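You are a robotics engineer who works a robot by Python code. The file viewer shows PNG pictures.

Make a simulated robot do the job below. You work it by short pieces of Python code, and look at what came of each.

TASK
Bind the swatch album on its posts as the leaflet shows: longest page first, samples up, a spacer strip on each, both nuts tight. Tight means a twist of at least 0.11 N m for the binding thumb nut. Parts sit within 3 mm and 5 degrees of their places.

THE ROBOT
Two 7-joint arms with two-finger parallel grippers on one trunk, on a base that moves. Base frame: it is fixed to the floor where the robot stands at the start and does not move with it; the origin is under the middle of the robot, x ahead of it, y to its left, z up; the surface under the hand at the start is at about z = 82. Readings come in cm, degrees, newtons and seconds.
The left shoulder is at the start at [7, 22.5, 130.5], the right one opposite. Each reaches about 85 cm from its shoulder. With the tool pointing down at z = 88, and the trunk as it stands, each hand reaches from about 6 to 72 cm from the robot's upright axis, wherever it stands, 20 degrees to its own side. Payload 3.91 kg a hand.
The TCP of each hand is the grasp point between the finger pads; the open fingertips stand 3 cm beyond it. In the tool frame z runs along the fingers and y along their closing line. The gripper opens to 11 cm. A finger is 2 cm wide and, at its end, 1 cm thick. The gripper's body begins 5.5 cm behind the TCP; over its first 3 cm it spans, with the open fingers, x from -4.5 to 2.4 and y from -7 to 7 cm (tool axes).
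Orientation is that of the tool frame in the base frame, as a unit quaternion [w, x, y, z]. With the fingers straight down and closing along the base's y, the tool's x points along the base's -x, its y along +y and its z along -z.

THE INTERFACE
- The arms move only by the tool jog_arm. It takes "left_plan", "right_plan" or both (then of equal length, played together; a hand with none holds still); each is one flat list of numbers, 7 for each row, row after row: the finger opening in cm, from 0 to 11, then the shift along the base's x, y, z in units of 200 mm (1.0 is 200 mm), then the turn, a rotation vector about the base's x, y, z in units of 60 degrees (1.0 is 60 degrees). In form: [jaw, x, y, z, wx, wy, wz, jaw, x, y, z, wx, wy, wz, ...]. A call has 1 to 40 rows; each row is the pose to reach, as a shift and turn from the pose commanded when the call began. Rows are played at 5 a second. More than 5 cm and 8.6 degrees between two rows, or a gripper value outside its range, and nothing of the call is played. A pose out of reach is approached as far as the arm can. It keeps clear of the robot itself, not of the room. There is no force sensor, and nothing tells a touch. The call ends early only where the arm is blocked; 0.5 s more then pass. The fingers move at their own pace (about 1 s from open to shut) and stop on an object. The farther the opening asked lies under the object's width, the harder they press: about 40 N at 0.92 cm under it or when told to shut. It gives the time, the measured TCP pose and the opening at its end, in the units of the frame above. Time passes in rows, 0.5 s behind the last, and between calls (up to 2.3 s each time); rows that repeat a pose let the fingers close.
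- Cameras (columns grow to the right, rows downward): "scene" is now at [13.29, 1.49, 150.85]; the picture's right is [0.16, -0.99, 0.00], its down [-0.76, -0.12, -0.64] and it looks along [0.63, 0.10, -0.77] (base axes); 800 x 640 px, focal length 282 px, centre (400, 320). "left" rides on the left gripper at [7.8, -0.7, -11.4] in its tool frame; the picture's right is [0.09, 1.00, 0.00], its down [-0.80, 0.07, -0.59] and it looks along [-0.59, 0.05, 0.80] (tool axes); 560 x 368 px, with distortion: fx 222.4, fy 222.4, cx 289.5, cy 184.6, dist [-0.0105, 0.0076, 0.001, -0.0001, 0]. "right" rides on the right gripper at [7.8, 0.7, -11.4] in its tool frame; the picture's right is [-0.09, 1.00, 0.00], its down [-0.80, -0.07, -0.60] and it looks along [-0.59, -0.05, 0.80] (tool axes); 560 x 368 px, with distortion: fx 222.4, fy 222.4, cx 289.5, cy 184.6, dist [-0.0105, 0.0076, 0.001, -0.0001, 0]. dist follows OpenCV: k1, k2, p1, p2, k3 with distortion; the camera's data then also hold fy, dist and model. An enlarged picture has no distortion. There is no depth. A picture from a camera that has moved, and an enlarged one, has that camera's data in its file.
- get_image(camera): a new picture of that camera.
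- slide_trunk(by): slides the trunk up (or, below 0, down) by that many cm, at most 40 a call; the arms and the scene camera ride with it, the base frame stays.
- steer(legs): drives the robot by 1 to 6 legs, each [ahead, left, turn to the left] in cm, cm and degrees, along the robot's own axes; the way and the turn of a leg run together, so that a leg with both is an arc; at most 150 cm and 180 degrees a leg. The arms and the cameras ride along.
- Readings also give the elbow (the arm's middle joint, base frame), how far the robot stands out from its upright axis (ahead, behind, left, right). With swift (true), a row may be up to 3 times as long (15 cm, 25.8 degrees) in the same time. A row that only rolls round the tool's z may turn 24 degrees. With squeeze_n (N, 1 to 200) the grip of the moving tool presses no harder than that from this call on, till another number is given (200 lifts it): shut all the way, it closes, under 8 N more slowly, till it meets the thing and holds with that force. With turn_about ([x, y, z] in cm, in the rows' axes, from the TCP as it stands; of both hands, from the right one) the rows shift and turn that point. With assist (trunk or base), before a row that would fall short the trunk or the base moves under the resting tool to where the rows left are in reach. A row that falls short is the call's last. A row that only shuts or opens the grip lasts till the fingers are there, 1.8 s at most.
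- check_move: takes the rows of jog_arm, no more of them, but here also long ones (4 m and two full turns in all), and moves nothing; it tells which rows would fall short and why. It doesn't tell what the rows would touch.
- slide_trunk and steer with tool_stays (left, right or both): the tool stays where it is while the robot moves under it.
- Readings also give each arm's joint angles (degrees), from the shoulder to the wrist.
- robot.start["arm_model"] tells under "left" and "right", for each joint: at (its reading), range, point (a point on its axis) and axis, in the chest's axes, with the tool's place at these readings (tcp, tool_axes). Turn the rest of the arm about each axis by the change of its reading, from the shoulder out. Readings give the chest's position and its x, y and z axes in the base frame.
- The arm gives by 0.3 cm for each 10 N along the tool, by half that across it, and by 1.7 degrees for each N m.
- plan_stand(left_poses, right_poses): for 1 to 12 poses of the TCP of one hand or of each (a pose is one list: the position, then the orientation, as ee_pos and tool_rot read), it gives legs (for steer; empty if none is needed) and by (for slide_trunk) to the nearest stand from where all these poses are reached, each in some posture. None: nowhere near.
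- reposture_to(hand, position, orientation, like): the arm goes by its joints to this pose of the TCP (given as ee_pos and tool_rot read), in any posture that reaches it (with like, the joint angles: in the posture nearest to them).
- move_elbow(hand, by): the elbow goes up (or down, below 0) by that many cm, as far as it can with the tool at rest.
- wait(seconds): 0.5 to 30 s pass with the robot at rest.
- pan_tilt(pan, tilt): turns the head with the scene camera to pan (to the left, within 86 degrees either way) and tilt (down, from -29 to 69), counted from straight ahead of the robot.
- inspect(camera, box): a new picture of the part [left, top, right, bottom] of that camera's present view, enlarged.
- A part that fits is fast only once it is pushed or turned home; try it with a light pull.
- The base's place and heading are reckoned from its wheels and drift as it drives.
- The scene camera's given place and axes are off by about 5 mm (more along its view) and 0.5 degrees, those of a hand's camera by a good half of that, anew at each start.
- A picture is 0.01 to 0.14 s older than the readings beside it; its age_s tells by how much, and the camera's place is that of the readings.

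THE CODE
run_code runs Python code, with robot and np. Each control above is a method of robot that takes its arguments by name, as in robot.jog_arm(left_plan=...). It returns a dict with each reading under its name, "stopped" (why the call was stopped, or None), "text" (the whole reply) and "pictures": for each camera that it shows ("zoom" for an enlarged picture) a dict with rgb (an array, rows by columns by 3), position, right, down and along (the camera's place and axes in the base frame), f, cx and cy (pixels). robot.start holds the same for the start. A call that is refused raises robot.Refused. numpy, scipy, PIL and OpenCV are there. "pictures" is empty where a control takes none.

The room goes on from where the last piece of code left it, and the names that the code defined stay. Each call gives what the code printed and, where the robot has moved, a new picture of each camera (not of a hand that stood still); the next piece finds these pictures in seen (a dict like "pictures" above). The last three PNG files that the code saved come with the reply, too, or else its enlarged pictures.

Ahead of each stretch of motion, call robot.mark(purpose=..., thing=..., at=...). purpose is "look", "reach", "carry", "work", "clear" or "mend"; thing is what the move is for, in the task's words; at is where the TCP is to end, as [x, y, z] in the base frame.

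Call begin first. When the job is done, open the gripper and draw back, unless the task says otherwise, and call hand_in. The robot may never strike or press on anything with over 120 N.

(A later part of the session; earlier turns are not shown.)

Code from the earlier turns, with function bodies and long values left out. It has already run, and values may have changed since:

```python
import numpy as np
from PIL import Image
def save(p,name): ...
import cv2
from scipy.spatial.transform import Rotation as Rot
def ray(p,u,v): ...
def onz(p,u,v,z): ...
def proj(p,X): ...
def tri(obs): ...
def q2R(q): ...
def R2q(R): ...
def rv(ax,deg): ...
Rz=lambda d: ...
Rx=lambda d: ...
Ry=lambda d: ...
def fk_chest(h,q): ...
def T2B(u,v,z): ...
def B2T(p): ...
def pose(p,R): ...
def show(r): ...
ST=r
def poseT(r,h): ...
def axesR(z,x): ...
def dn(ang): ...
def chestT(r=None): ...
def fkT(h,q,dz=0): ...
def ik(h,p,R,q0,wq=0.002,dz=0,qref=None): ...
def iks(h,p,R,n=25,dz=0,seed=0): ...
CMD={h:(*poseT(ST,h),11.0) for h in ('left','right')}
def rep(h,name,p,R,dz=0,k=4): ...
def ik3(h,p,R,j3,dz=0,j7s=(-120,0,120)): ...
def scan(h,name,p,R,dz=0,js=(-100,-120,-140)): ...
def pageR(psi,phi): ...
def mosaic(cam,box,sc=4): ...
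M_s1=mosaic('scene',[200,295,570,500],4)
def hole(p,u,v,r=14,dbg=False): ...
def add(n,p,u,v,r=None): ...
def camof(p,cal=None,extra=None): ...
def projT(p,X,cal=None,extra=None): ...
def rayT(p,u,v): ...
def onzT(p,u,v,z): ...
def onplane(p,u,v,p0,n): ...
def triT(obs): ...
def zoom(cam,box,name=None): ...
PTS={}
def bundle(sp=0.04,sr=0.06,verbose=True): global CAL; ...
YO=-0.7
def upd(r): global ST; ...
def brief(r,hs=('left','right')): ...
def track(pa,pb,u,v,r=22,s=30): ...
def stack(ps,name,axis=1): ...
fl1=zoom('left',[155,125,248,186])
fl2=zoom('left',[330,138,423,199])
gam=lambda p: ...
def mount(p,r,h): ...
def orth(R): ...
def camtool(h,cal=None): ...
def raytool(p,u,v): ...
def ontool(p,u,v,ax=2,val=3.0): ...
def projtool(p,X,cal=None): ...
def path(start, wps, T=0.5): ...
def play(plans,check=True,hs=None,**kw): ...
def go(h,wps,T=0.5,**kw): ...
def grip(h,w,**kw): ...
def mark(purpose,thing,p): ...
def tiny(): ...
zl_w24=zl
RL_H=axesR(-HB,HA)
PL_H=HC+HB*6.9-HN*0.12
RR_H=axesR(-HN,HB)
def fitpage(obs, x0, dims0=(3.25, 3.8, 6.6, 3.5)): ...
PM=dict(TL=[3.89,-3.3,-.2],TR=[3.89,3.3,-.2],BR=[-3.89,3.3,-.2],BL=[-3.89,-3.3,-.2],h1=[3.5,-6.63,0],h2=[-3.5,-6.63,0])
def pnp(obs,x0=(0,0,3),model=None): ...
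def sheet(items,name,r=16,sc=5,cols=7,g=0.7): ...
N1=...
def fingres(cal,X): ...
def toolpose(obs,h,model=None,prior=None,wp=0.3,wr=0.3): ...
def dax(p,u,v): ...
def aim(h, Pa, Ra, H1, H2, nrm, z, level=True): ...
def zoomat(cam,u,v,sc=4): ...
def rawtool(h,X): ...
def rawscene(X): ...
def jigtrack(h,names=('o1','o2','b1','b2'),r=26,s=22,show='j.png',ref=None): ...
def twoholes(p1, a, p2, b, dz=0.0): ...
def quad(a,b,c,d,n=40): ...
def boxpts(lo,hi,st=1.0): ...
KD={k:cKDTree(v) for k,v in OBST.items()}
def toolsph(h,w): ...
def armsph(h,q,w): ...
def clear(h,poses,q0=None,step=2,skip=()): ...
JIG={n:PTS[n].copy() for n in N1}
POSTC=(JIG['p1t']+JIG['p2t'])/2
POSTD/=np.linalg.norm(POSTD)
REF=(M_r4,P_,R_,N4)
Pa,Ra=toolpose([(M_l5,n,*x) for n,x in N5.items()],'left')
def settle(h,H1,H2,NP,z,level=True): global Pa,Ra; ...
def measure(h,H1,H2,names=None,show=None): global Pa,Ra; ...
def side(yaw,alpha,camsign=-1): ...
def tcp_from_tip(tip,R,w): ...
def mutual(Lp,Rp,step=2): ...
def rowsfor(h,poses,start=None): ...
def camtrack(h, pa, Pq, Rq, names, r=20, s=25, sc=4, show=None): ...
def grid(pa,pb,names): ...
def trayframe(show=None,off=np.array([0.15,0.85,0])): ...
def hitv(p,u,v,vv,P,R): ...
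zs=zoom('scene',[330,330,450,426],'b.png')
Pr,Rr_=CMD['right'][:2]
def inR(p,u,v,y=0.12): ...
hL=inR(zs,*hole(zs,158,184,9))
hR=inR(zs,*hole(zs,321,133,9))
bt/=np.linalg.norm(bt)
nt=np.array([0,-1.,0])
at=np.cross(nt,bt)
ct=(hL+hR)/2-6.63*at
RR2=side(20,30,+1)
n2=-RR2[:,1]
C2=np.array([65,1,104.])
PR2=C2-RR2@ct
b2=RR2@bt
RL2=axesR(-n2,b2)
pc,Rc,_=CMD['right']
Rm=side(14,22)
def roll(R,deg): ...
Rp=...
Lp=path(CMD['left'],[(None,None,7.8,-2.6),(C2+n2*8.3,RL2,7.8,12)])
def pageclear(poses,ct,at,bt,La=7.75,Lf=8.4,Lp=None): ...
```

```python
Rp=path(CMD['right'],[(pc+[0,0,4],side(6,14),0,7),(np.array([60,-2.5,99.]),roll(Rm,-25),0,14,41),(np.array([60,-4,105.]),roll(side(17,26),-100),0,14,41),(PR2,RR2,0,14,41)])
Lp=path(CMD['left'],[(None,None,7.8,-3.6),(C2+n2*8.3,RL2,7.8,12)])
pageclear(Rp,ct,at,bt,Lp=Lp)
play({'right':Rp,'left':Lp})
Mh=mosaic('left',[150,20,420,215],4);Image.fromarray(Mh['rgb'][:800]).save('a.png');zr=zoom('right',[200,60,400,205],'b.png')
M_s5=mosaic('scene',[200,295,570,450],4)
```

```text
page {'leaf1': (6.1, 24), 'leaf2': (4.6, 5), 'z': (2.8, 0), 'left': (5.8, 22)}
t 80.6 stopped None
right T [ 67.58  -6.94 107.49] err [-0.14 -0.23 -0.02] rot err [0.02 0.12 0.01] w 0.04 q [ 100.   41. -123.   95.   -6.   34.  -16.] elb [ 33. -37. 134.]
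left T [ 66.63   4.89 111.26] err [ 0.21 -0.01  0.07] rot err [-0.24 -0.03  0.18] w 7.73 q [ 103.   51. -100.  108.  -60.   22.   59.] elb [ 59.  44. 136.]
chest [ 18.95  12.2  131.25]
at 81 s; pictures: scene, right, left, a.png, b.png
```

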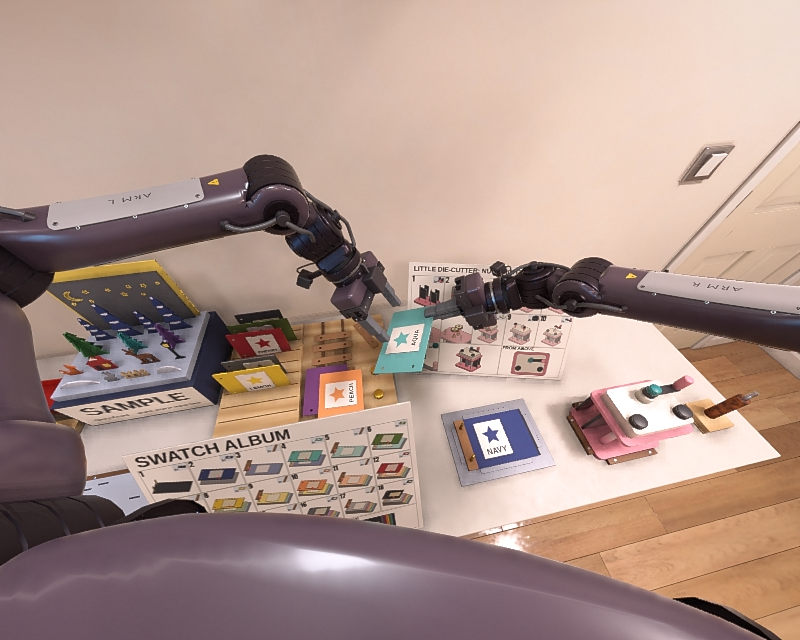

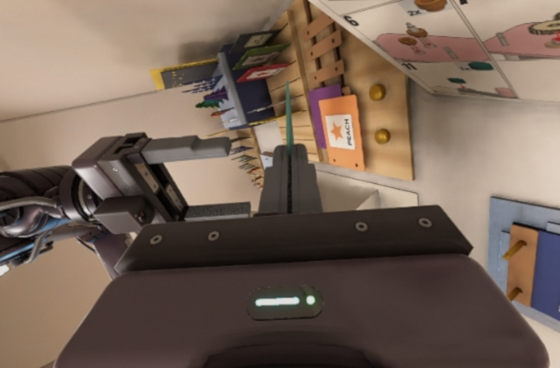

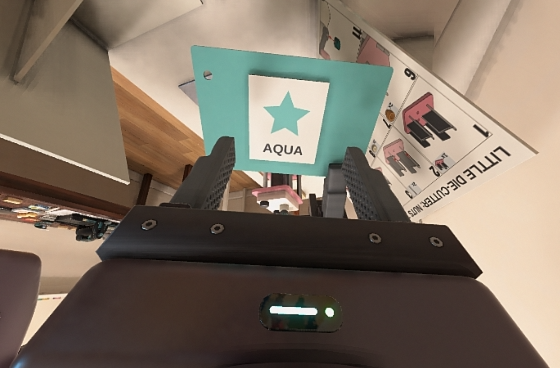

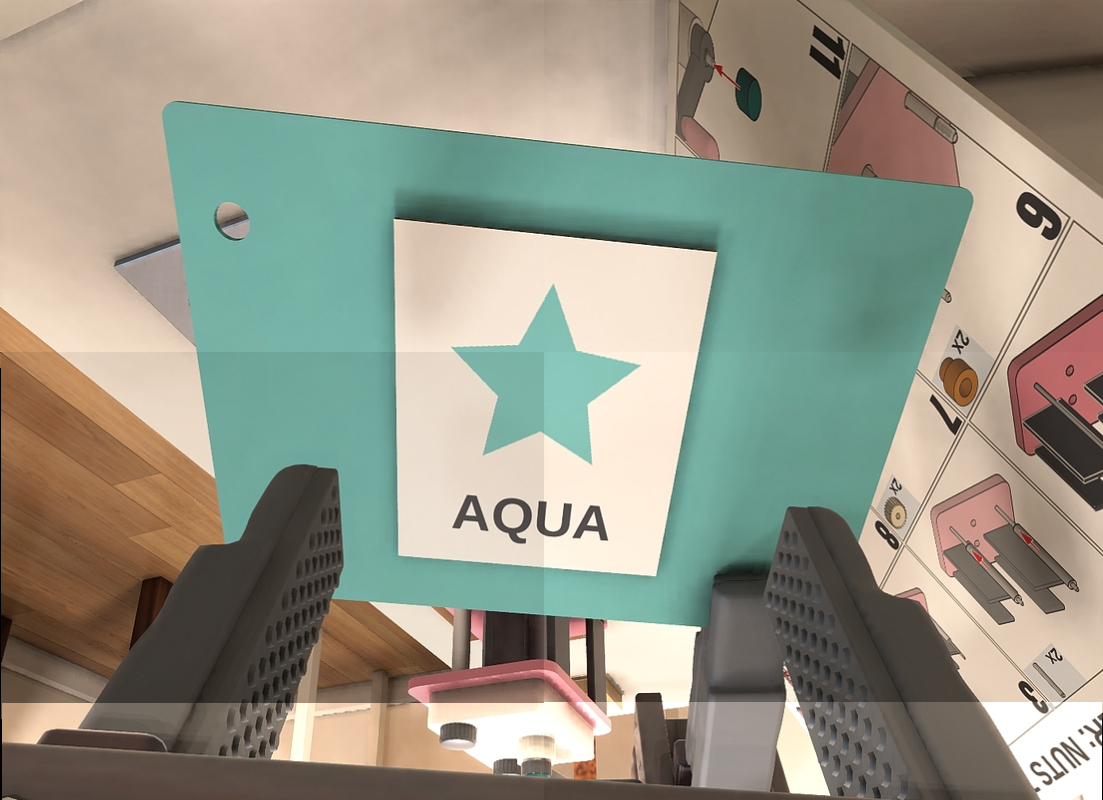

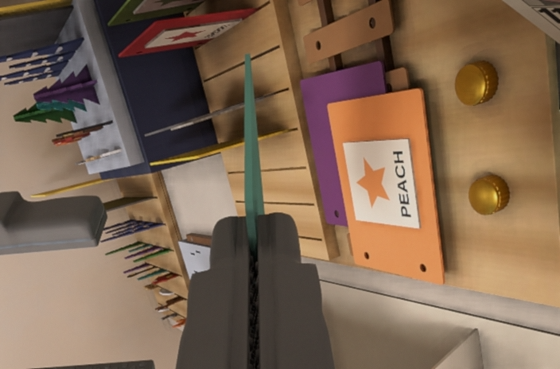

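```python
from scipy.ndimage import map_coordinates
def edgeline(img,A,B,s=25,n=40,lo=0.06,hi=0.94,sign=1):
    # line of the strongest bright-to-dark step across AB (outward normal to the left of A->B)
    A=np.array(A,float);B=np.array(B,float);d=(B-A)/np.linalg.norm(B-A);nn=np.array([d[1],-d[0]]);P=[];t=np.arange(-s,s+.01,.25)
    for k in np.linspace(lo,hi,n):
        c=A+(B-A)*k;X=c[None]+t[:,None]*nn;pr=map_coordinates(img,[X[:,1],X[:,0]],order=1,mode='nearest');g=-sign*np.gradient(pr);i=g.argmax()
        w=g[max(0,i-5):i+6].clip(0);P.append(c+nn*(t[max(0,i-5):i+6]@w/max(w.sum(),1e-9)))
    P=np.array(P);best=None;rng=np.random.default_rng(0)
    for it in range(120):
        i,j=rng.choice(len(P),2,replace=False);e=(P[j]-P[i])/np.linalg.norm(P[j]-P[i]);k=np.abs((P-P[i])@[e[1],-e[0]])<0.7
        if best is None or k.sum()>best.sum(): best=k
    c=P[best].mean(0);e=np.linalg.svd(P[best]-c)[2][0];return c,e,best.mean()
def isect(a,b):
    t=np.linalg.solve(np.c_[a[1],-b[1]],b[0]-a[0]);return a[0]+a[1]*t[0]
def samplepose(h,guess,Rg=np.eye(3),s=30,usehole=True,show='s.png',M=None):
    t_=np.array(guess,float);R_=Rg
    if M is None:
        uv=np.array([rawtool(h,t_+R_@np.array(PM[n])) for n in ('TL','TR','BR','BL','h1')]);lo=uv.min(0)-16;hi=np.minimum(uv.max(0)+16,[559,215])
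        M=mosaic(h,[max(0,lo[0]),max(0,lo[1]),hi[0],hi[1]],4)
    img=cv2.GaussianBlur(np.asarray(M['rgb']).min(2).astype(np.float32),(0,0),0.9)
    for it,ss in enumerate((s,6)):
        C=projtool(M,np.array([t_+R_@np.array(PM[n]) for n in ('TL','TR','BR','BL')]))
        L=[edgeline(img,C[i],C[(i+1)%4],s=ss) for i in range(4)]
        ob=[(M,n,*isect(L[i-1],L[i])) for i,n in enumerate(('TL','TR','BR','BL'))]
        if it and usehole:
            X=t_+R_@np.array(PM['h1']);uv=projtool(M,X)[0];rr=np.linalg.norm(projtool(M,X+[0,.4,0])[0]-uv);hv=hole(M,*uv,rr)
            if np.linalg.norm(np.array(hv)-uv)<3: ob.append((M,'h1',*hv))
            else: print('hole off',np.array(hv)-uv)
        if it: print('inliers',[round(l[2],2) for l in L])
        t_,R_=pnp(ob,t_)
    if show: sheet([(n,p,u,v) for p,n,u,v in ob],show,r=26,sc=2,cols=len(ob))
    return t_,R_
tp_,Rp_=samplepose('left',[0.3,0,8.3],M=Mh,s=35)
```

```text
pose in tool [ 0.08 -0.45  8.46] deg [0.21 0.06 0.35] res 0.1
inliers [np.float64(1.0), np.float64(1.0), np.float64(1.0), np.float64(1.0)]
pose in tool [ 0.07 -0.45  8.5 ] deg [ 0.  -0.2  0.3] res 0.5
at 81 s; pictures: s.png
```

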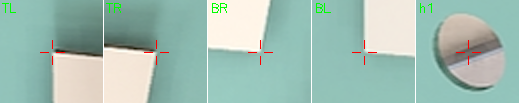

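```python
p0,R0,w0=CMD['left']
R1=R0@Rz(0.3);p1=p0+R0@np.array([0.07,-0.38,8.42])-R1[:,2]*3
mark('reach','teal page, by its sample',p1)
go('left',[(p1-R1[:,2]*1.0,R1,7.6,7),(p1,R1,7.6,2.5)])
tp_,Rp_=samplepose('left',[0,0,3.05],s=25,show=None)
zr=zoom('right',[245,115,338,176]);save({'rgb':gam(zr)},'a.png')
```

```text
t 82.5 stopped None
left T [ 65.28   2.69 106.56] err [0.1  0.12 0.12] rot err [-0.15  0.27 -0.2 ] w 7.73 q [  96.   47. -101.  108.  -56.   16.   59.] elb [ 61.  43. 133.]
chest [ 18.96  12.18 131.25]
pose in tool [-0.21  0.1   3.08] deg [-0.16  0.03 -0.08] res 0.2
inliers [np.float64(1.0), np.float64(1.0), np.float64(1.0), np.float64(1.0)]
pose in tool [-0.23  0.11  3.11] deg [-0.32 -0.14 -0.15] res 0.8
at 83 s; pictures: scene, left, a.png
```

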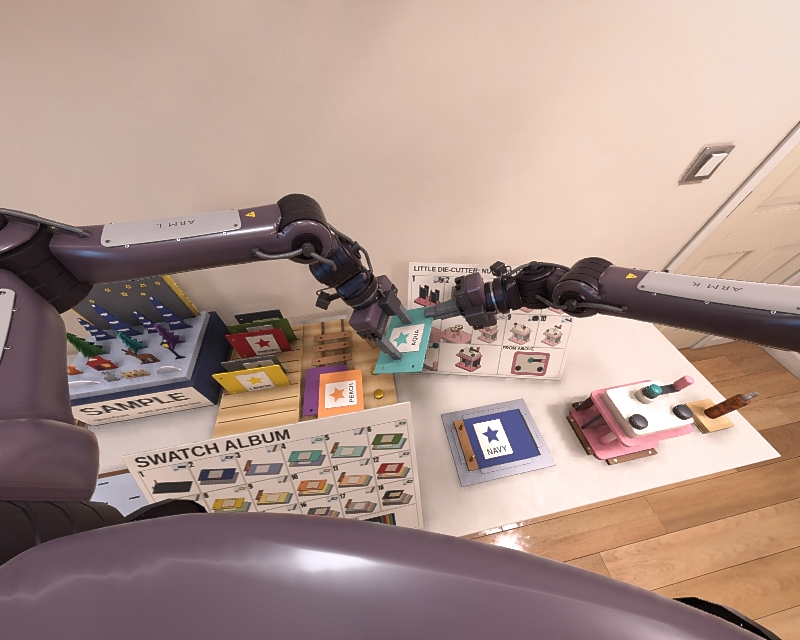

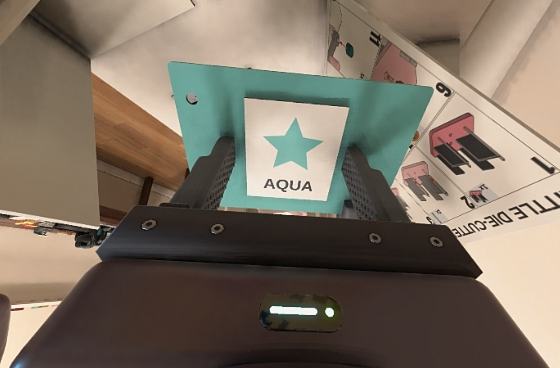

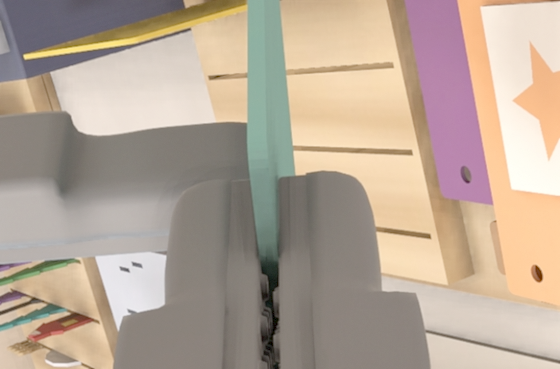

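```python
g1=ontool(fl2,239,66,2,3)[1]-ontool(fl1,331,64,2,3)[1];g2=ontool(zl_w24,334,127,2,3)[1]-ontool(zl_w24,197,116,2,3)[1];print(g1,g2,(g1-g2)/8.62)
p0,R0,w0=CMD['left']
p1=p0+R0@np.array([-0.1,0.06,0.17])
play({'left':[(p1,R0,7.6),(p1,R0,7.6)]},check=False)
tp_,Rp_=samplepose('left',[0,0,3.0],s=25,show=None)
if tp_[2]<3.06:
    grip('left',0,squeeze_n=14)
    tp_,Rp_=samplepose('left',[0,0,3.0],s=14)
```

```text
11.241729750568147 2.5825805651255105 1.0045416688448536
t 83.0 stopped None
left T [ 65.32   2.37 106.39] err [ 0.16 -0.01  0.05] rot err [-0.07  0.19 -0.09] w 7.73 q [  96.   46. -101.  107.  -56.   16.   59.] elb [ 61.  43. 133.]
chest [ 18.97  12.17 131.25]
pose in tool [-0.13  0.02  2.93] deg [-0.05 -0.02 -0.04] res 0.2
inliers [np.float64(1.0), np.float64(1.0), np.float64(1.0), np.float64(1.0)]
pose in tool [-0.14  0.03  2.96] deg [-0.3  -0.21 -0.1 ] res 0.8
t 84.9 stopped None
left T [ 65.26   2.33 106.38] err [ 0.1  -0.06  0.04] rot err [-0.12  0.04 -0.05] w 6.53 q [  96.   46. -101.  107.  -55.   16.   59.] elb [ 61.  43. 133.]
chest [ 18.97  12.17 131.25]
pose in tool [-0.05 -0.02  2.93] deg [-0.06 -0.21 -0.1 ] res 0.2
inliers [np.float64(1.0), np.float64(1.0), np.float64(1.0), np.float64(1.0)]
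pose in tool [-0.06 -0.01  2.96] deg [-0.28 -0.37 -0.16] res 0.7
at 85 s; pictures: scene, left, s.png
```

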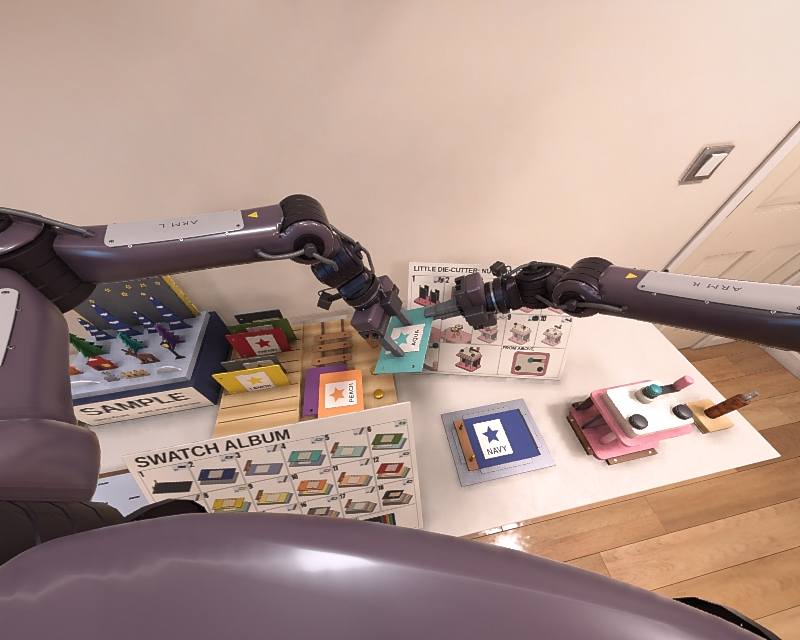

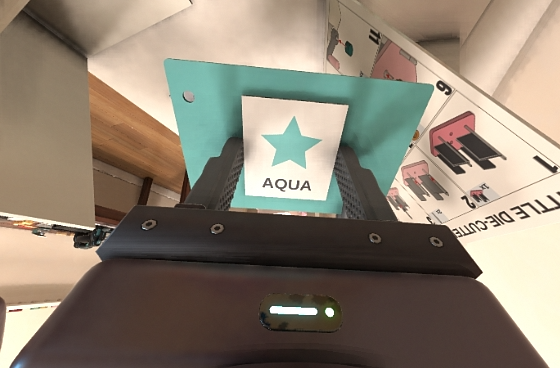

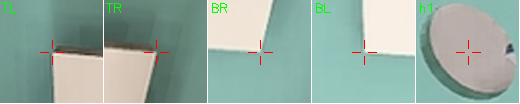

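```python
H1=tp_+Rp_@np.array(PM['h1']);H2=tp_+Rp_@np.array(PM['h2']);NP=-Rp_[:,2]
PG=np.array([POSTC[0],POSTC[1],0])-dn(YO)@((H1+H2)/2*[1,1,0]);print(PG)
pr,Rr_,_=CMD['right']
PARK2=np.array([46,-33,112.])
Rp=path(CMD['right'],[(pr-Rr_[:,2]*4,None,2,8),(PARK2,RR_H,8,20)])
for d in (0,3,5,8,11):
    L=[([56,-8,103],dn(25),0),(PG+[0,0,94+d],dn(YO),0),(PG+[0,0,90.5+d],dn(YO),0),(PG+[0,0,86.3+d],dn(YO),0),(PG+[0,-0.4,86.3+d],dn(YO),0)]
    R_=[(PARK2+[0,-5,d],RR_H,8)]*5
    print(d,robot.check_move(left_plan=rowsfor('left',[(CMD['left'][0],CMD['left'][1],0)]+L),right_plan=rowsfor('right',[R_[0]]+R_))['text'])
tiny()
```

```text
[ 47.47 -16.31   0.  ]
0 left hand would fall short: row 3, 5, 6 (row 3: the arm would meet the robot's body; short by 1.1 cm and 2.0 degrees; the last pose is in reach with the trunk moved by -5.0 cm; with assist the robot looks for a place from which the rows are in reach)
3 left hand would fall short: row 5 (row 5: the arm would meet the robot's body; short by 1.0 cm and 0.0 degrees; another posture of the arm reaches the last pose; with assist the robot looks for a place from which the rows are in reach)
5 left hand would fall short: row 6 (row 6: the arm would meet the robot's body; short by 0.4 cm and 0.0 degrees; another posture of the arm reaches the last pose; with assist the robot looks for a place from which the rows are in reach)
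8 left hand would fall short: row 6 (row 6: the arm would meet the robot's body; short by 0.3 cm and 0.0 degrees; another posture of the arm reaches the last pose; with assist the robot looks for a place from which the rows are in reach)
11 every row is in reach
at 85 s; pictures: scene, t.png
```

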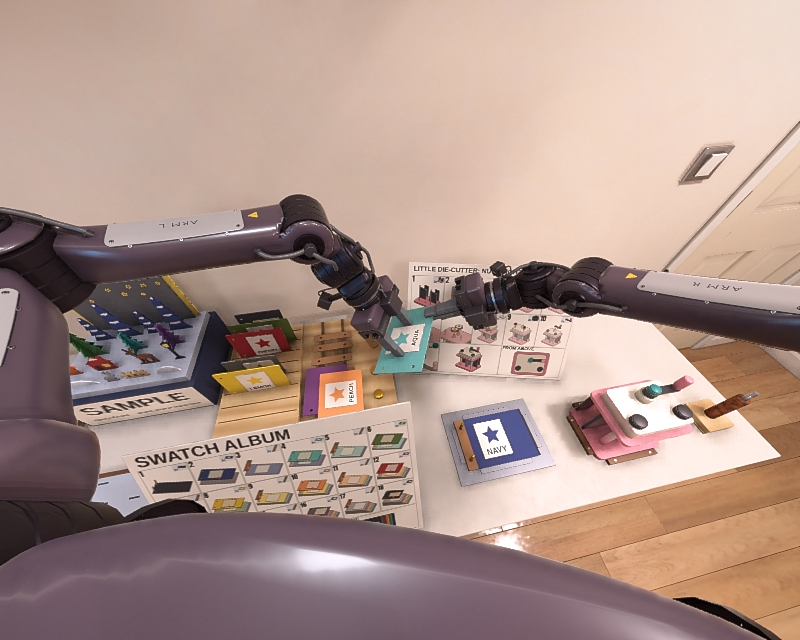

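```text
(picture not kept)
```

```python
AX=B2T([ST['robot x, y, heading'][0],ST['robot x, y, heading'][1],0]);print(AX)
def emu(seq,deg,sh=(0,0,0)):
    Q=Rz(-deg);return [(AX+Q@(np.array(p,float)-AX-np.array(sh)),Q@R,w) for p,R,w in seq]
Lseq=[([56,-8,103],dn(25),0),(PG+[0,0,94],dn(YO),0),(PG+[0,0,90.5],dn(YO),0),(PG+[0,0,86.3],dn(YO),0),(PG+[0,-2,86.3],dn(YO),0),(PG+[0,0,96],dn(YO),0),([70,10,100],dn(60),0),([84,18.5,86.3],dn(90),0),([84,30,104],dn(90),0),([88.5,36,95],dn(90),0),([70,37,95],dn(90),0),([70,32,106],dn(90),0),(PL_H,RL_H,0)]
for deg in (-5,-8,-11):
    L=[CMD['left']]+emu(Lseq,deg);R_=emu([(PARK2+[0,-5,0],RR_H,8)]*len(L),deg)
    print(deg,robot.check_move(left_plan=rowsfor('left',L),right_plan=rowsfor('right',R_))['text'])
tiny()
```

```text
[18.26 12.95  0.  ]
-5 every row is in reach
-8 left hand would fall short: row 13 (row 13: joint 5 at its end (1 is at the shoulder); short by 5.7 cm and 0.0 degrees; another posture of the arm reaches the last pose; with assist the robot looks for a place from which the rows are in reach)
-11 every row is in reach
at 85 s; pictures: scene, t.png
```

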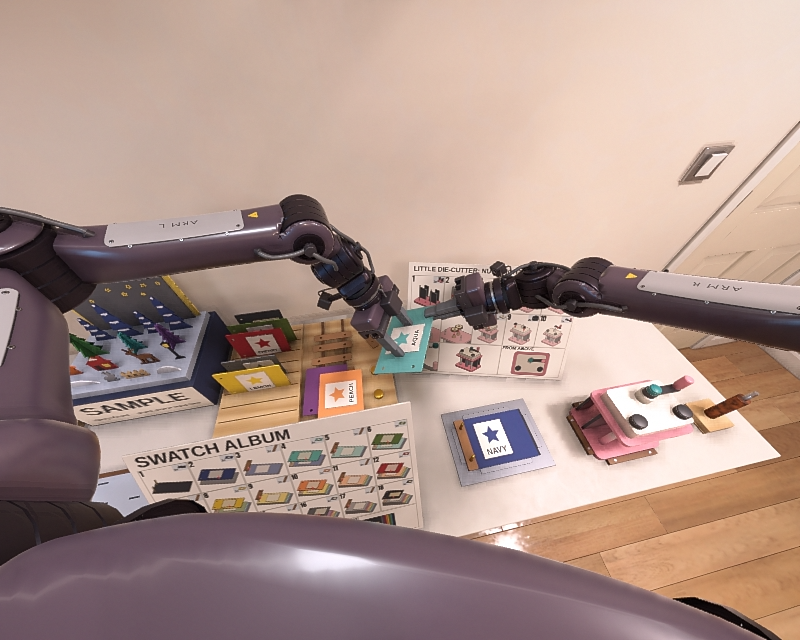

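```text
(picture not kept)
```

```python
mark('clear','teal page',PARK2)
grip('right',1.8)
Rp=path(CMD['right'],[(pr-Rr_[:,2]*4,None,2,8),(np.array([50,-30,113.]),RR_H,8,20)])
clear('right',Rp)
play({'right':Rp})
tp_,Rp_=samplepose('left',[0,0,3.0],s=14,show=None)
mark('carry','teal page',PG+[0,0,86.5])
b0=np.array(ST['robot x, y, heading'])
r=robot.steer(legs=[[0,0,-6]]);upd(r);b1=np.array(r['robot x, y, heading']);print(b0,b1)
A0=B2T([b0[0],b0[1],0]);A1=B2T([b1[0],b1[1],0]);Q=Rz(b1[2]-b0[2])
for h in CMD: CMD[h]=(A1+Q@(CMD[h][0]-A0),Q@CMD[h][1],CMD[h][2])
brief(r)
M_s6=mosaic('scene',[170,295,540,450],4);save(M_s6,'a.png')
```

```text
t 85.7 stopped None
right T [ 67.6   -6.98 107.54] err [-0.12 -0.27  0.03] rot err [-0.12  0.2   0.17] w 1.78 q [ 100.   41. -123.   95.   -6.   34.  -16.] elb [ 33. -37. 134.]
chest [ 18.96  12.17 131.25]
right 15 rows; ikerr 0.0 joint margin (0, 3) {} q end [ 144.   99. -137.  122.  -59.   18. -114.]
t 89.9 stopped None
right T [ 49.81 -30.24 113.04] err [-0.19 -0.24  0.04] rot err [-0.39 -0.09 -0.28] w 7.97 q [ 124.   99. -118.  123.  -57.   20. -113.] elb [  5. -39. 129.]
chest [ 18.92  12.13 130.95]
pose in tool [-0.05 -0.02  2.93] deg [-0.05 -0.24 -0.1 ] res 0.2
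inliers [np.float64(1.0), np.float64(1.0), np.float64(1.0), np.float64(1.0)]
pose in tool [-0.06 -0.01  2.96] deg [-0.26 -0.41 -0.16] res 0.7
[ 16.39  15.25 -12.8 ] [ 16.71  14.71 -18.8 ]
t 91.0 stopped None
left T [ 63.97  -2.38 106.43] err [-0.08  0.65  0.09] rot err [0.02 0.06 0.21] w 6.53 q [  96.   46. -101.  107.  -56.   16.   59.] elb [ 63.  38. 133.]
right T [ 45.25 -33.22 113.13] err [-0.33  0.44  0.13] rot err [-0.32  0.23  0.01] w 7.97 q [ 124.   99. -118.  123.  -57.   20. -113.] elb [  0. -37. 129.]
chest [ 18.95  12.22 130.99]
at 91 s; pictures: scene, right, left, a.png
```

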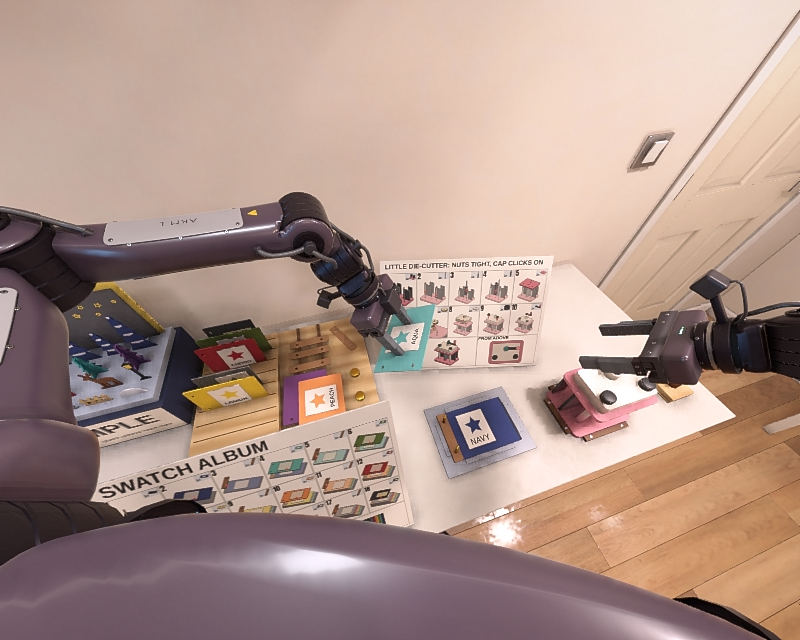

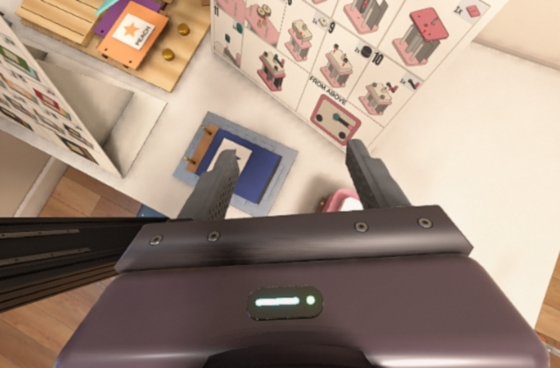

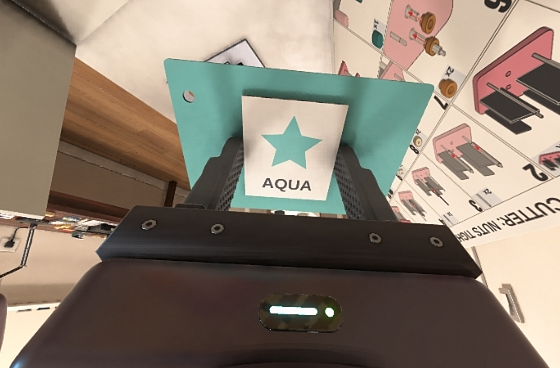

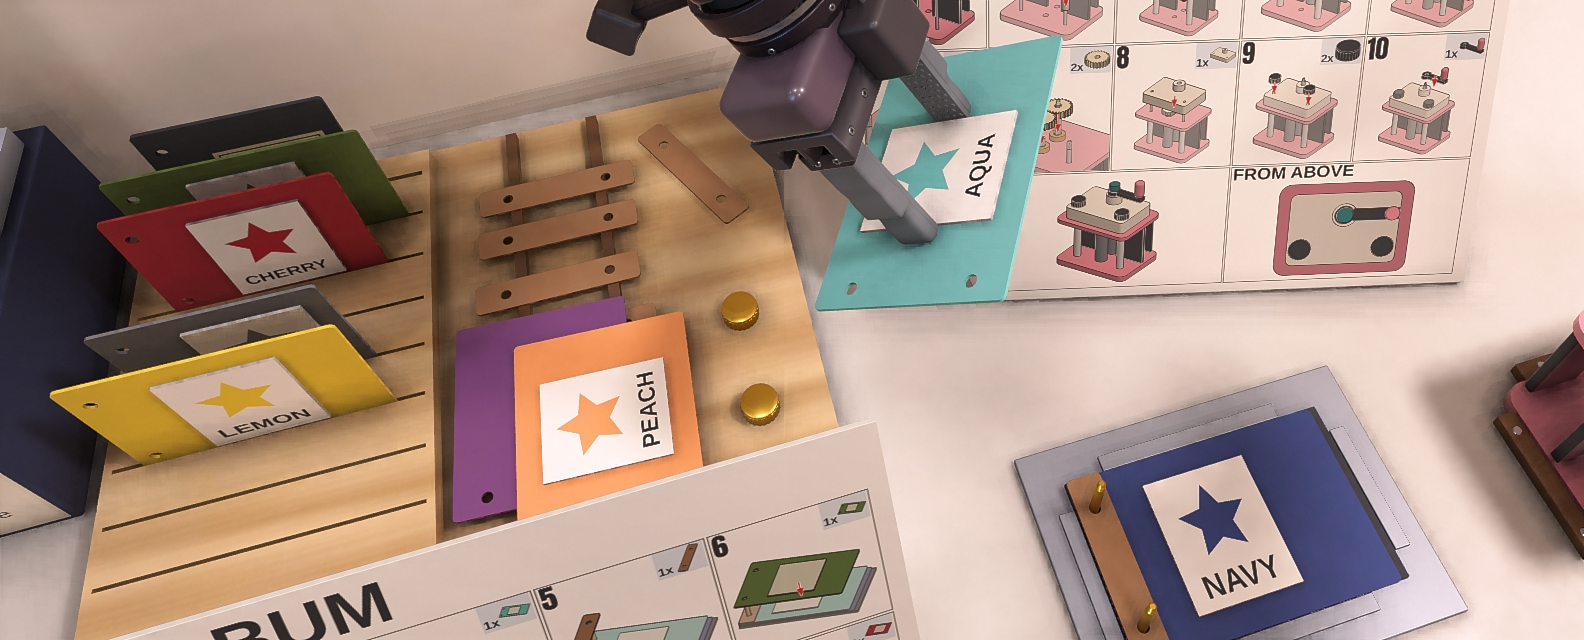

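```python
for h in CMD: CMD[h]=(CMD[h][0]+[-0.16,0.69,0],CMD[h][1],CMD[h][2])
def wtrack(pa,pb,X,uv,r=14,s=25):
    Q=np.array([X+d for d in ([.5,.5,0],[.5,-.5,0],[-.5,-.5,0],[0,0,0])]);a=projT(pa,Q);a+=np.array(uv)-a[3];b=projT(pb,Q);c=b[3].copy()
    Hm=cv2.getAffineTransform(np.float32(a[:3]),np.float32(b[:3]-c+r));Hm[:,2]+=r-(Hm@np.r_[a[3],1])
    tm=cv2.warpAffine(np.asarray(pa['rgb']),Hm,(2*r+1,2*r+1));sub=cv2.getRectSubPix(np.asarray(pb['rgb']),(2*(r+s)+1,2*(r+s)+1),(float(c[0]),float(c[1])))
    cc=cv2.matchTemplate(sub,tm,cv2.TM_CCOEFF_NORMED);j,i=np.unravel_index(cc.argmax(),cc.shape)
    if min(i,j)==0 or max(i,j)==2*s: return None
    sx=.5*(cc[j,i-1]-cc[j,i+1])/(cc[j,i-1]-2*cc[j,i]+cc[j,i+1]);sy=.5*(cc[j-1,i]-cc[j+1,i])/(cc[j-1,i]-2*cc[j,i]+cc[j+1,i])
    return c[0]+i-s+sx,c[1]+j-s+sy,cc.max()
for n in ('o1','o2','o3','b1','lb1'):
    t=wtrack(M_s1,M_s6,JIG[n],N1[n]);print(n,t[2].round(2),onzT(M_s6,*t[:2],JIG[n][2])-JIG[n])
NEW={}
for n,uv in dict(s2L=(504,199),s2R=(605,177),s3L=(508,240),s3R=(609,216),s4L=(506,295),s4R=(609,269),puh=(487,497),yh=(90,405),gh=(133,199),kh=(163,152)).items():
    NEW[n]=onzT(M_s6,*hole(M_s6,*uv,8),PTS[n][2]);print(n,NEW[n],NEW[n]-PTS[n])
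print('red hole',onzT(M_s6,131,240,91.8),'grey',onzT(M_s6,123,349,91.8))
print('nuts',onzT(M_s6,740,308,83.9),onzT(M_s6,759,402,83.9),'diag',onzT(M_s6,663,145,82.93),onzT(M_s6,721,198,82.93));tiny()
```

```text
o1 0.98 [0.11 0.08 0.  ]
o2 0.98 [0.11 0.08 0.  ]
o3 0.91 [0.06 0.12 0.  ]
b1 0.87 [0.12 0.04 0.  ]
lb1 0.9 [0.05 0.1  0.  ]
s2L [84.36 22.09 83.73] [0.23 0.82 0.  ]
s2R [84.2  15.11 83.74] [0.2  0.83 0.  ]
s3L [80.75 22.38 83.74] [0.24 0.84 0.  ]
s3R [80.58 15.39 83.74] [0.2  0.86 0.  ]
s4L [76.37 22.86 83.74] [0.26 0.88 0.  ]
s4R [76.2  15.89 83.74] [0.2 0.9 0. ]
puh [62.36 24.93 84.12] [0.3  0.99 0.  ]
yh [70.81 43.73 91.84] [0.83 0.91 0.  ]
gh [85.17 43.1  91.83] [0.72 0.76 0.  ]
kh [88.66 41.68 91.94] [0.29 0.68 0.  ]
red hole [81.94 42.87 91.8 ] grey [74.01 42.41 91.8 ]
nuts [70.37  7.91 83.9 ] [63.42  8.14 83.9 ] diag [86.43 10.62 82.93] [80.27  7.37 82.93]
at 91 s; pictures: t.png
```

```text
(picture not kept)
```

```python
OFFS={'left':np.array([0.0,0.0,0.0]),'right':np.array([-0.04,0.05,0.0])}
def nominal(h,H1,H2,NP,z):
    d=(H1-H2)/np.linalg.norm(H1-H2);Rd_=axesR([0,0,1],POSTD)@axesR(NP,d).T
    return np.array([POSTC[0],POSTC[1],z])-Rd_@((H1+H2)/2)-OFFS[h],Rd_
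H1=tp_+Rp_@np.array(PM['h1']);H2=tp_+Rp_@np.array(PM['h2']);NP=np.array([0,0,-1.])
OFFS['left']=np.array([-0.1,-0.08,0.])
pg,Rg=nominal('left',H1,H2,NP,POSTC[2]+0.85)
Lp=path(CMD['left'],[([55,-13,100],Rx(-8)@dn(20),0,14,32),(pg+[0,0,2.2],Rg,0,12,30),(pg,Rg,0,3.5)])
clear('left',Lp);pageclear(Lp,np.array([0,0,3.]),np.array([0,-1.,0]),np.array([1.,0,0]));mutual(Lp,[CMD['right']])
play({'left':Lp})
measure('left',H1,H2,names=('o1','o2','b1','b2'),show='j.png')
```

```text
left 18 rows; ikerr 0.0 joint margin (7, 2) {} q end [  92.  -16. -120.   76.  -61.    8.   29.]
page {'leaf2': (6.0, 0), 'posts': (1.2, 17), 'z': (5.9, 17)}
arm to arm (7.6, 'wrist', 'finger', 14)
t 95.6 stopped None
left T [ 47.67 -16.34  90.98] err [ 0.11 -0.11  0.06] rot err [0.   0.   0.22] w 6.53 q [  92.  -16. -119.   77.  -61.    8.   30.] elb [ 56.   8. 131.]
chest [ 18.71  11.8  130.91]
tool by jig [ 47.64 -16.34  90.9 ] minus cmd [ 0.08 -0.12 -0.02] [ 0.36 -0.02  0.27] res 1.7
['o1', 'b1', 'b2'] holes minus posts [ 0.16 -0.    0.84] [ 0.15 -0.03  0.89]
at 96 s; pictures: scene, left, j.png, tips.png
```

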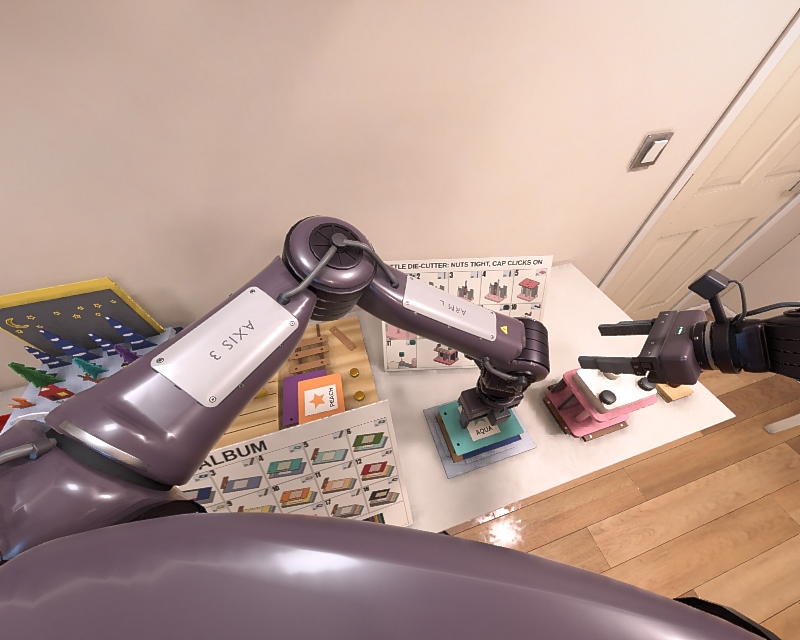

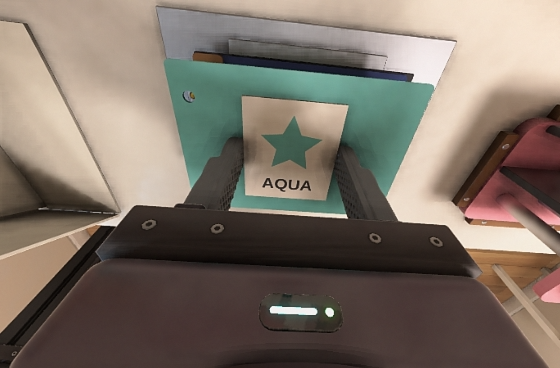

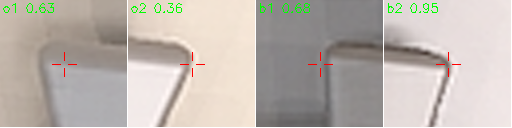

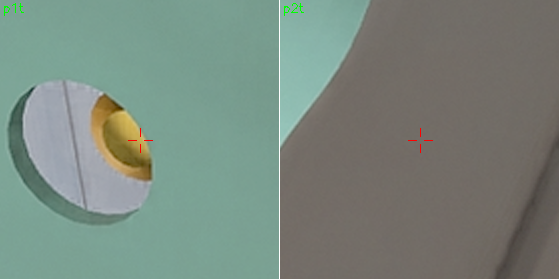

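```python
def measure(h,H1,H2,names=None,show=None,ref=None,tips=True):
    global Pa,Ra
    ob=jigtrack(h,names or ('o1','o2','b1','b2'),show=show,ref=ref or REF)
    Pa,Ra=toolpose(ob,h);print([o[1] for o in ob],'holes minus posts',Pa+Ra@H1-JIG['p1t'],Pa+Ra@H2-JIG['p2t'])
    Z=[]
    if tips:
        for n in ('p1t','p2t'):
            X=Ra.T@(JIG[n]-Pa);z=zoomat(h,*rawtool(h,X),6);Z.append((n,z,*projtool(z,X)[0]))
        sheet(Z,'tips.png',r=70,sc=2,cols=2)
measure('left',H1,H2,tips=False)
def settle(h,H1,H2,NP,z,gain=0.7):
    p1,R1=aim(h,Pa,Ra,H1,H2,NP,z);pc,Rc,_=CMD[h];p1[:2]=pc[:2]+gain*(p1-pc)[:2]
    R1=Rot.from_rotvec(gain*Rot.from_matrix(R1@Rc.T).as_rotvec()).as_matrix()@Rc;print('step',p1-pc)
    play({h:[(np.r_[p1[:2],(pc[2]+p1[2])/2],R1,0),(p1,R1,0)]},check=False)
settle('left',H1,H2,NP,POSTC[2]+0.36)
measure('left',H1,H2,show='j.png')
```

```text
tool by jig [ 47.65 -16.33  90.85] minus cmd [ 0.1  -0.11 -0.07] [0.03 0.08 0.35] res 1.0
['o1', 'o2', 'b1', 'b2'] holes minus posts [ 0.16 -0.    0.75] [ 0.15 -0.05  0.82]
step [-0.14  0.02 -0.42]
t 96.4 stopped None
left T [ 47.39 -16.28  90.52] err [-0.02 -0.07  0.02] rot err [ 0.13 -0.06  0.01] w 6.53 q [  91.  -16. -120.   77.  -61.    7.   30.] elb [ 56.   8. 131.]
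chest [ 18.71  11.8  130.91]
tool by jig [ 47.51 -16.26  90.44] minus cmd [ 0.1  -0.05 -0.06] [ 0.3  -0.03  0.15] res 0.5
['o2', 'b1', 'b2'] holes minus posts [0.08 0.05 0.38] [0.07 0.07 0.42]
at 96 s; pictures: scene, left, j.png, tips.png
```

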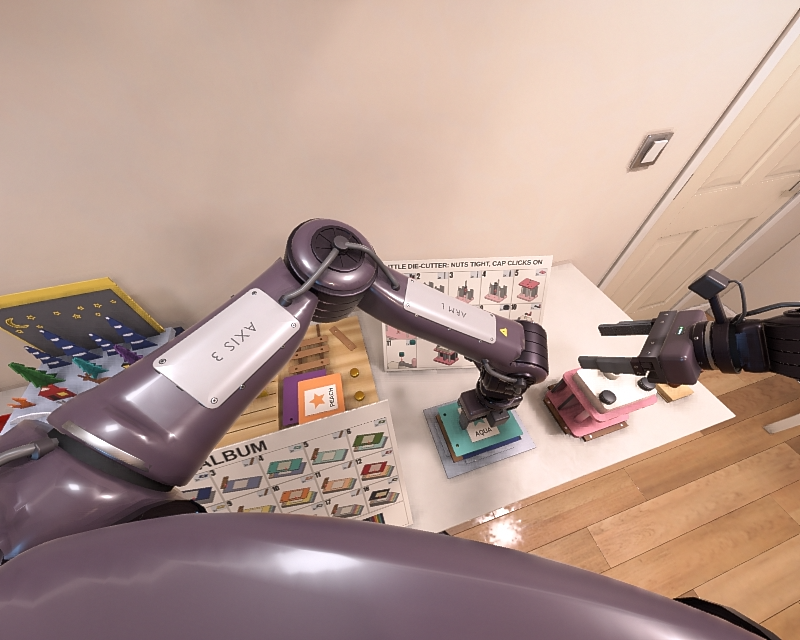

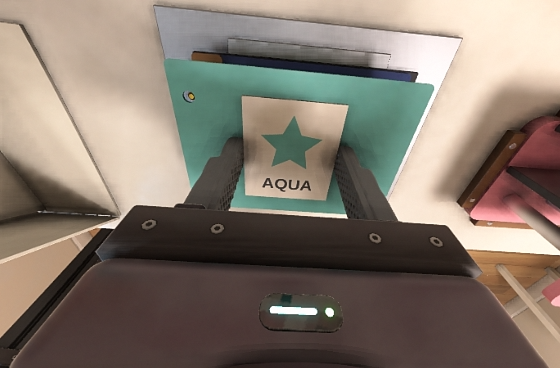

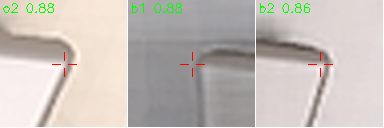

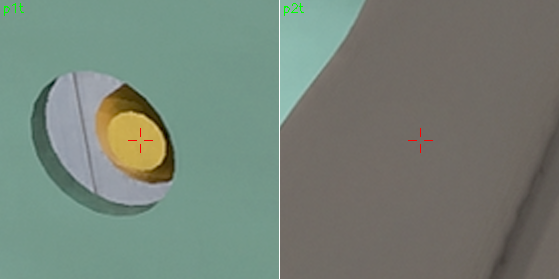

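```python
def thread(h,H1,H2,dz=1.55,gain=0.9,**kw):
    e=((Pa+Ra@H1-JIG['p1t'])+(Pa+Ra@H2-JIG['p2t']))/2;pc,Rc,_=CMD[h];p1=pc-gain*e*[1,1,0]
    play({h:[(p1,Rc,0)]+path((p1,Rc,0),[(p1+[0,0,-dz],None,0,1.9)],T=0.3)},check=False)
    measure(h,H1,H2,**kw)
thread('left',H1,H2)
zs=zoom('scene',[420,395,520,475],'c.png')
```

```text
t 98.1 stopped None
left T [ 47.4  -16.35  88.91] err [ 0.06 -0.09 -0.04] rot err [ 0.13 -0.06  0.01] w 6.53 q [  88.  -16. -119.   75.  -62.    5.   27.] elb [ 56.   8. 129.]
chest [ 18.73  11.84 130.64]
tool by jig [ 47.43 -16.35  88.9 ] minus cmd [ 0.09 -0.09 -0.05] [ 0.4  -0.01  0.18] res 0.7
['o2', 'b1', 'b2'] holes minus posts [-0.   -0.03 -1.15] [-0.02 -0.02 -1.1 ]
at 98 s; pictures: scene, left, tips.png, c.png
```

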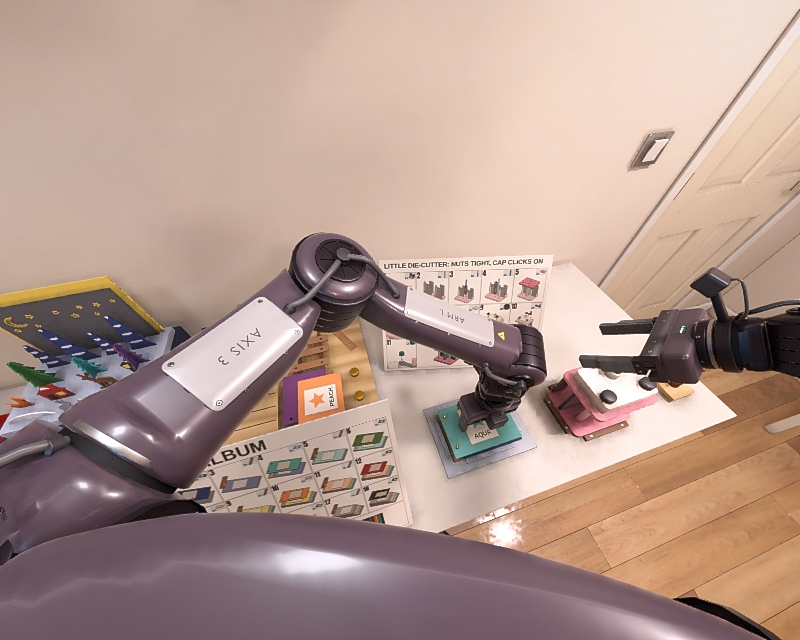

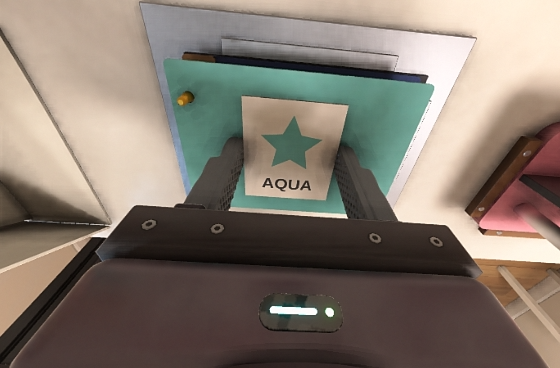

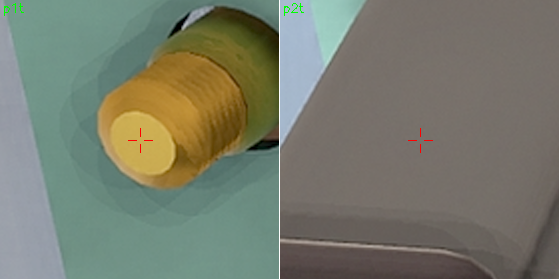

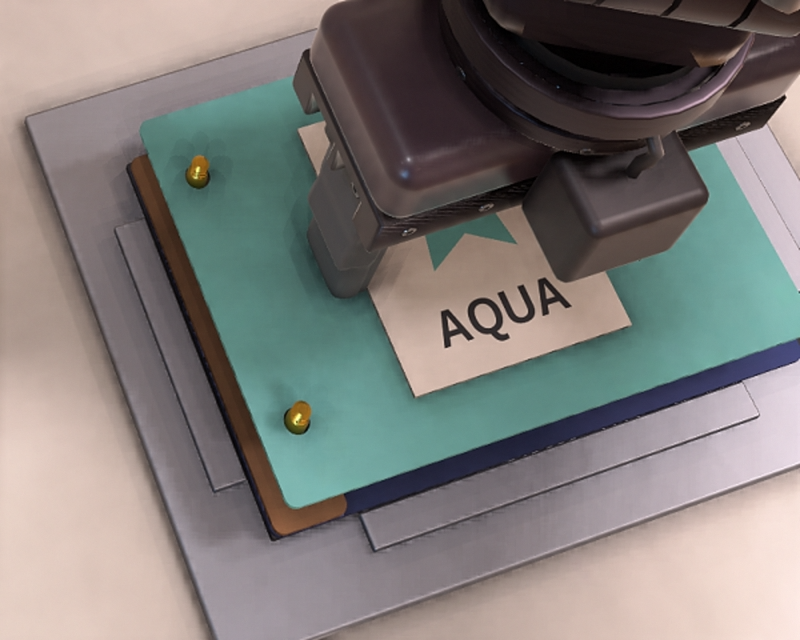

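```python
ZC=82.77
def lowerpage(h,k,H1,H2):
    ztop=((Pa+Ra@H1)+(Pa+Ra@H2))[2]/2;pc,Rc,_=CMD[h];dz=ztop-(ZC+0.44*k+0.24+0.05);print('down',dz)
    go(h,[(pc-[0,0,dz],None,0,3.2)],T=0.4)
lowerpage('left',1,H1,H2)
OFFS['left']=np.array([0.09,-0.08,-0.03])
def spacerhover(A,B,off=0.0,z=87.4):
    c=(A+B)/2;d=A-B;ang=np.degrees(np.arctan2(d[1],d[0]));R=dn(ang);return np.r_[c[:2],z]+R[:,1]*off,R
sh,sR=spacerhover(NEW['s2L'],NEW['s2R'],0.12)
mark('clear','teal page',CMD['left'][0]+[0,0,6])
grip('left',7.6)
pc=CMD['left'][0]
mark('reach','spacer strip',sh-[0,0,1.1])
Lp=path(CMD['left'],[(pc+[0,0,6.5],None,7.6,11),([58,-8,99],dn(15),5,20),([74,10,98],dn(65),2.8,20),(sh+[0,0,2.5],sR,2.7,16),(sh,sR,2.7,4)])
clear('left',Lp)
play({'left':Lp})
def spacermeas(A,B,show='s.png',extra=()):
    P,R=CMD['left'][:2];out=[];it=[]
    for X in (A,B)+tuple(extra):
        Xt=R.T@(X-P);z=zoomat('left',*rawtool('left',Xt),4);uv=projtool(z,Xt)[0];rr=np.linalg.norm(projtool(z,Xt+[0,.4,0])[0]-uv)
        uv=hole(z,*uv,rr*1.5);uv=hole(z,*uv,rr);out.append((z,uv));it.append(('',z,*uv))
    if show: sheet(it,show,r=36,sc=2,cols=len(it))
    a,b=twoholes(*out[0],*out[1]);ex=[ontool(z,*uv,2,a[2]) for z,uv in out[2:]];print('holes in tool',a,b,ex);return a,b,ex
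a,b,ex=spacermeas(NEW['s2L'],NEW['s2R'],extra=(NEW['s3L'],))
zs=zoom('scene',[420,385,540,481],'c.png')
```

```text
down 2.4532514083976054
t 99.7 stopped None
left T [ 47.39 -16.29  86.49] err [ 0.04 -0.03 -0.01] rot err [ 0.13 -0.06  0.01] w 6.53 q [  82.  -16. -118.   71.  -63.    1.   24.] elb [ 56.   8. 126.]
chest [ 18.6   11.78 130.99]
t 100.5 stopped None
left T [ 47.38 -16.22  86.67] err [0.03 0.04 0.17] rot err [ 0.24 -0.07  0.01] w 7.64 q [  82.  -16. -118.   71.  -63.    1.   24.] elb [ 56.   8. 126.]
chest [ 18.59  11.83 130.97]
left 24 rows; ikerr 0.0 joint margin (8, 2) {'posts': (3.1, 'finger', 0), 'rack': (3.9, 'camera', 23), 'wall': (4.1, 'body', 23)} q end [  82.   39. -115.   58.  -61.   10.   48.]
t 106.4 stopped None
left T [84.59 18.49 87.34] err [ 0.19 -0.12 -0.06] rot err [ 0.07 -0.09 -0.27] w 3.97 q [  84.   39. -117.   61.  -60.   10.   50.] elb [ 64.  34. 127.]
chest [ 19.04  12.09 130.98]
holes in tool [ 3.47 -0.29  3.51] [-3.53 -0.23  3.51] [array([ 3.6 , -3.82,  3.51])]
at 107 s; pictures: scene, left, s.png, c.png
```

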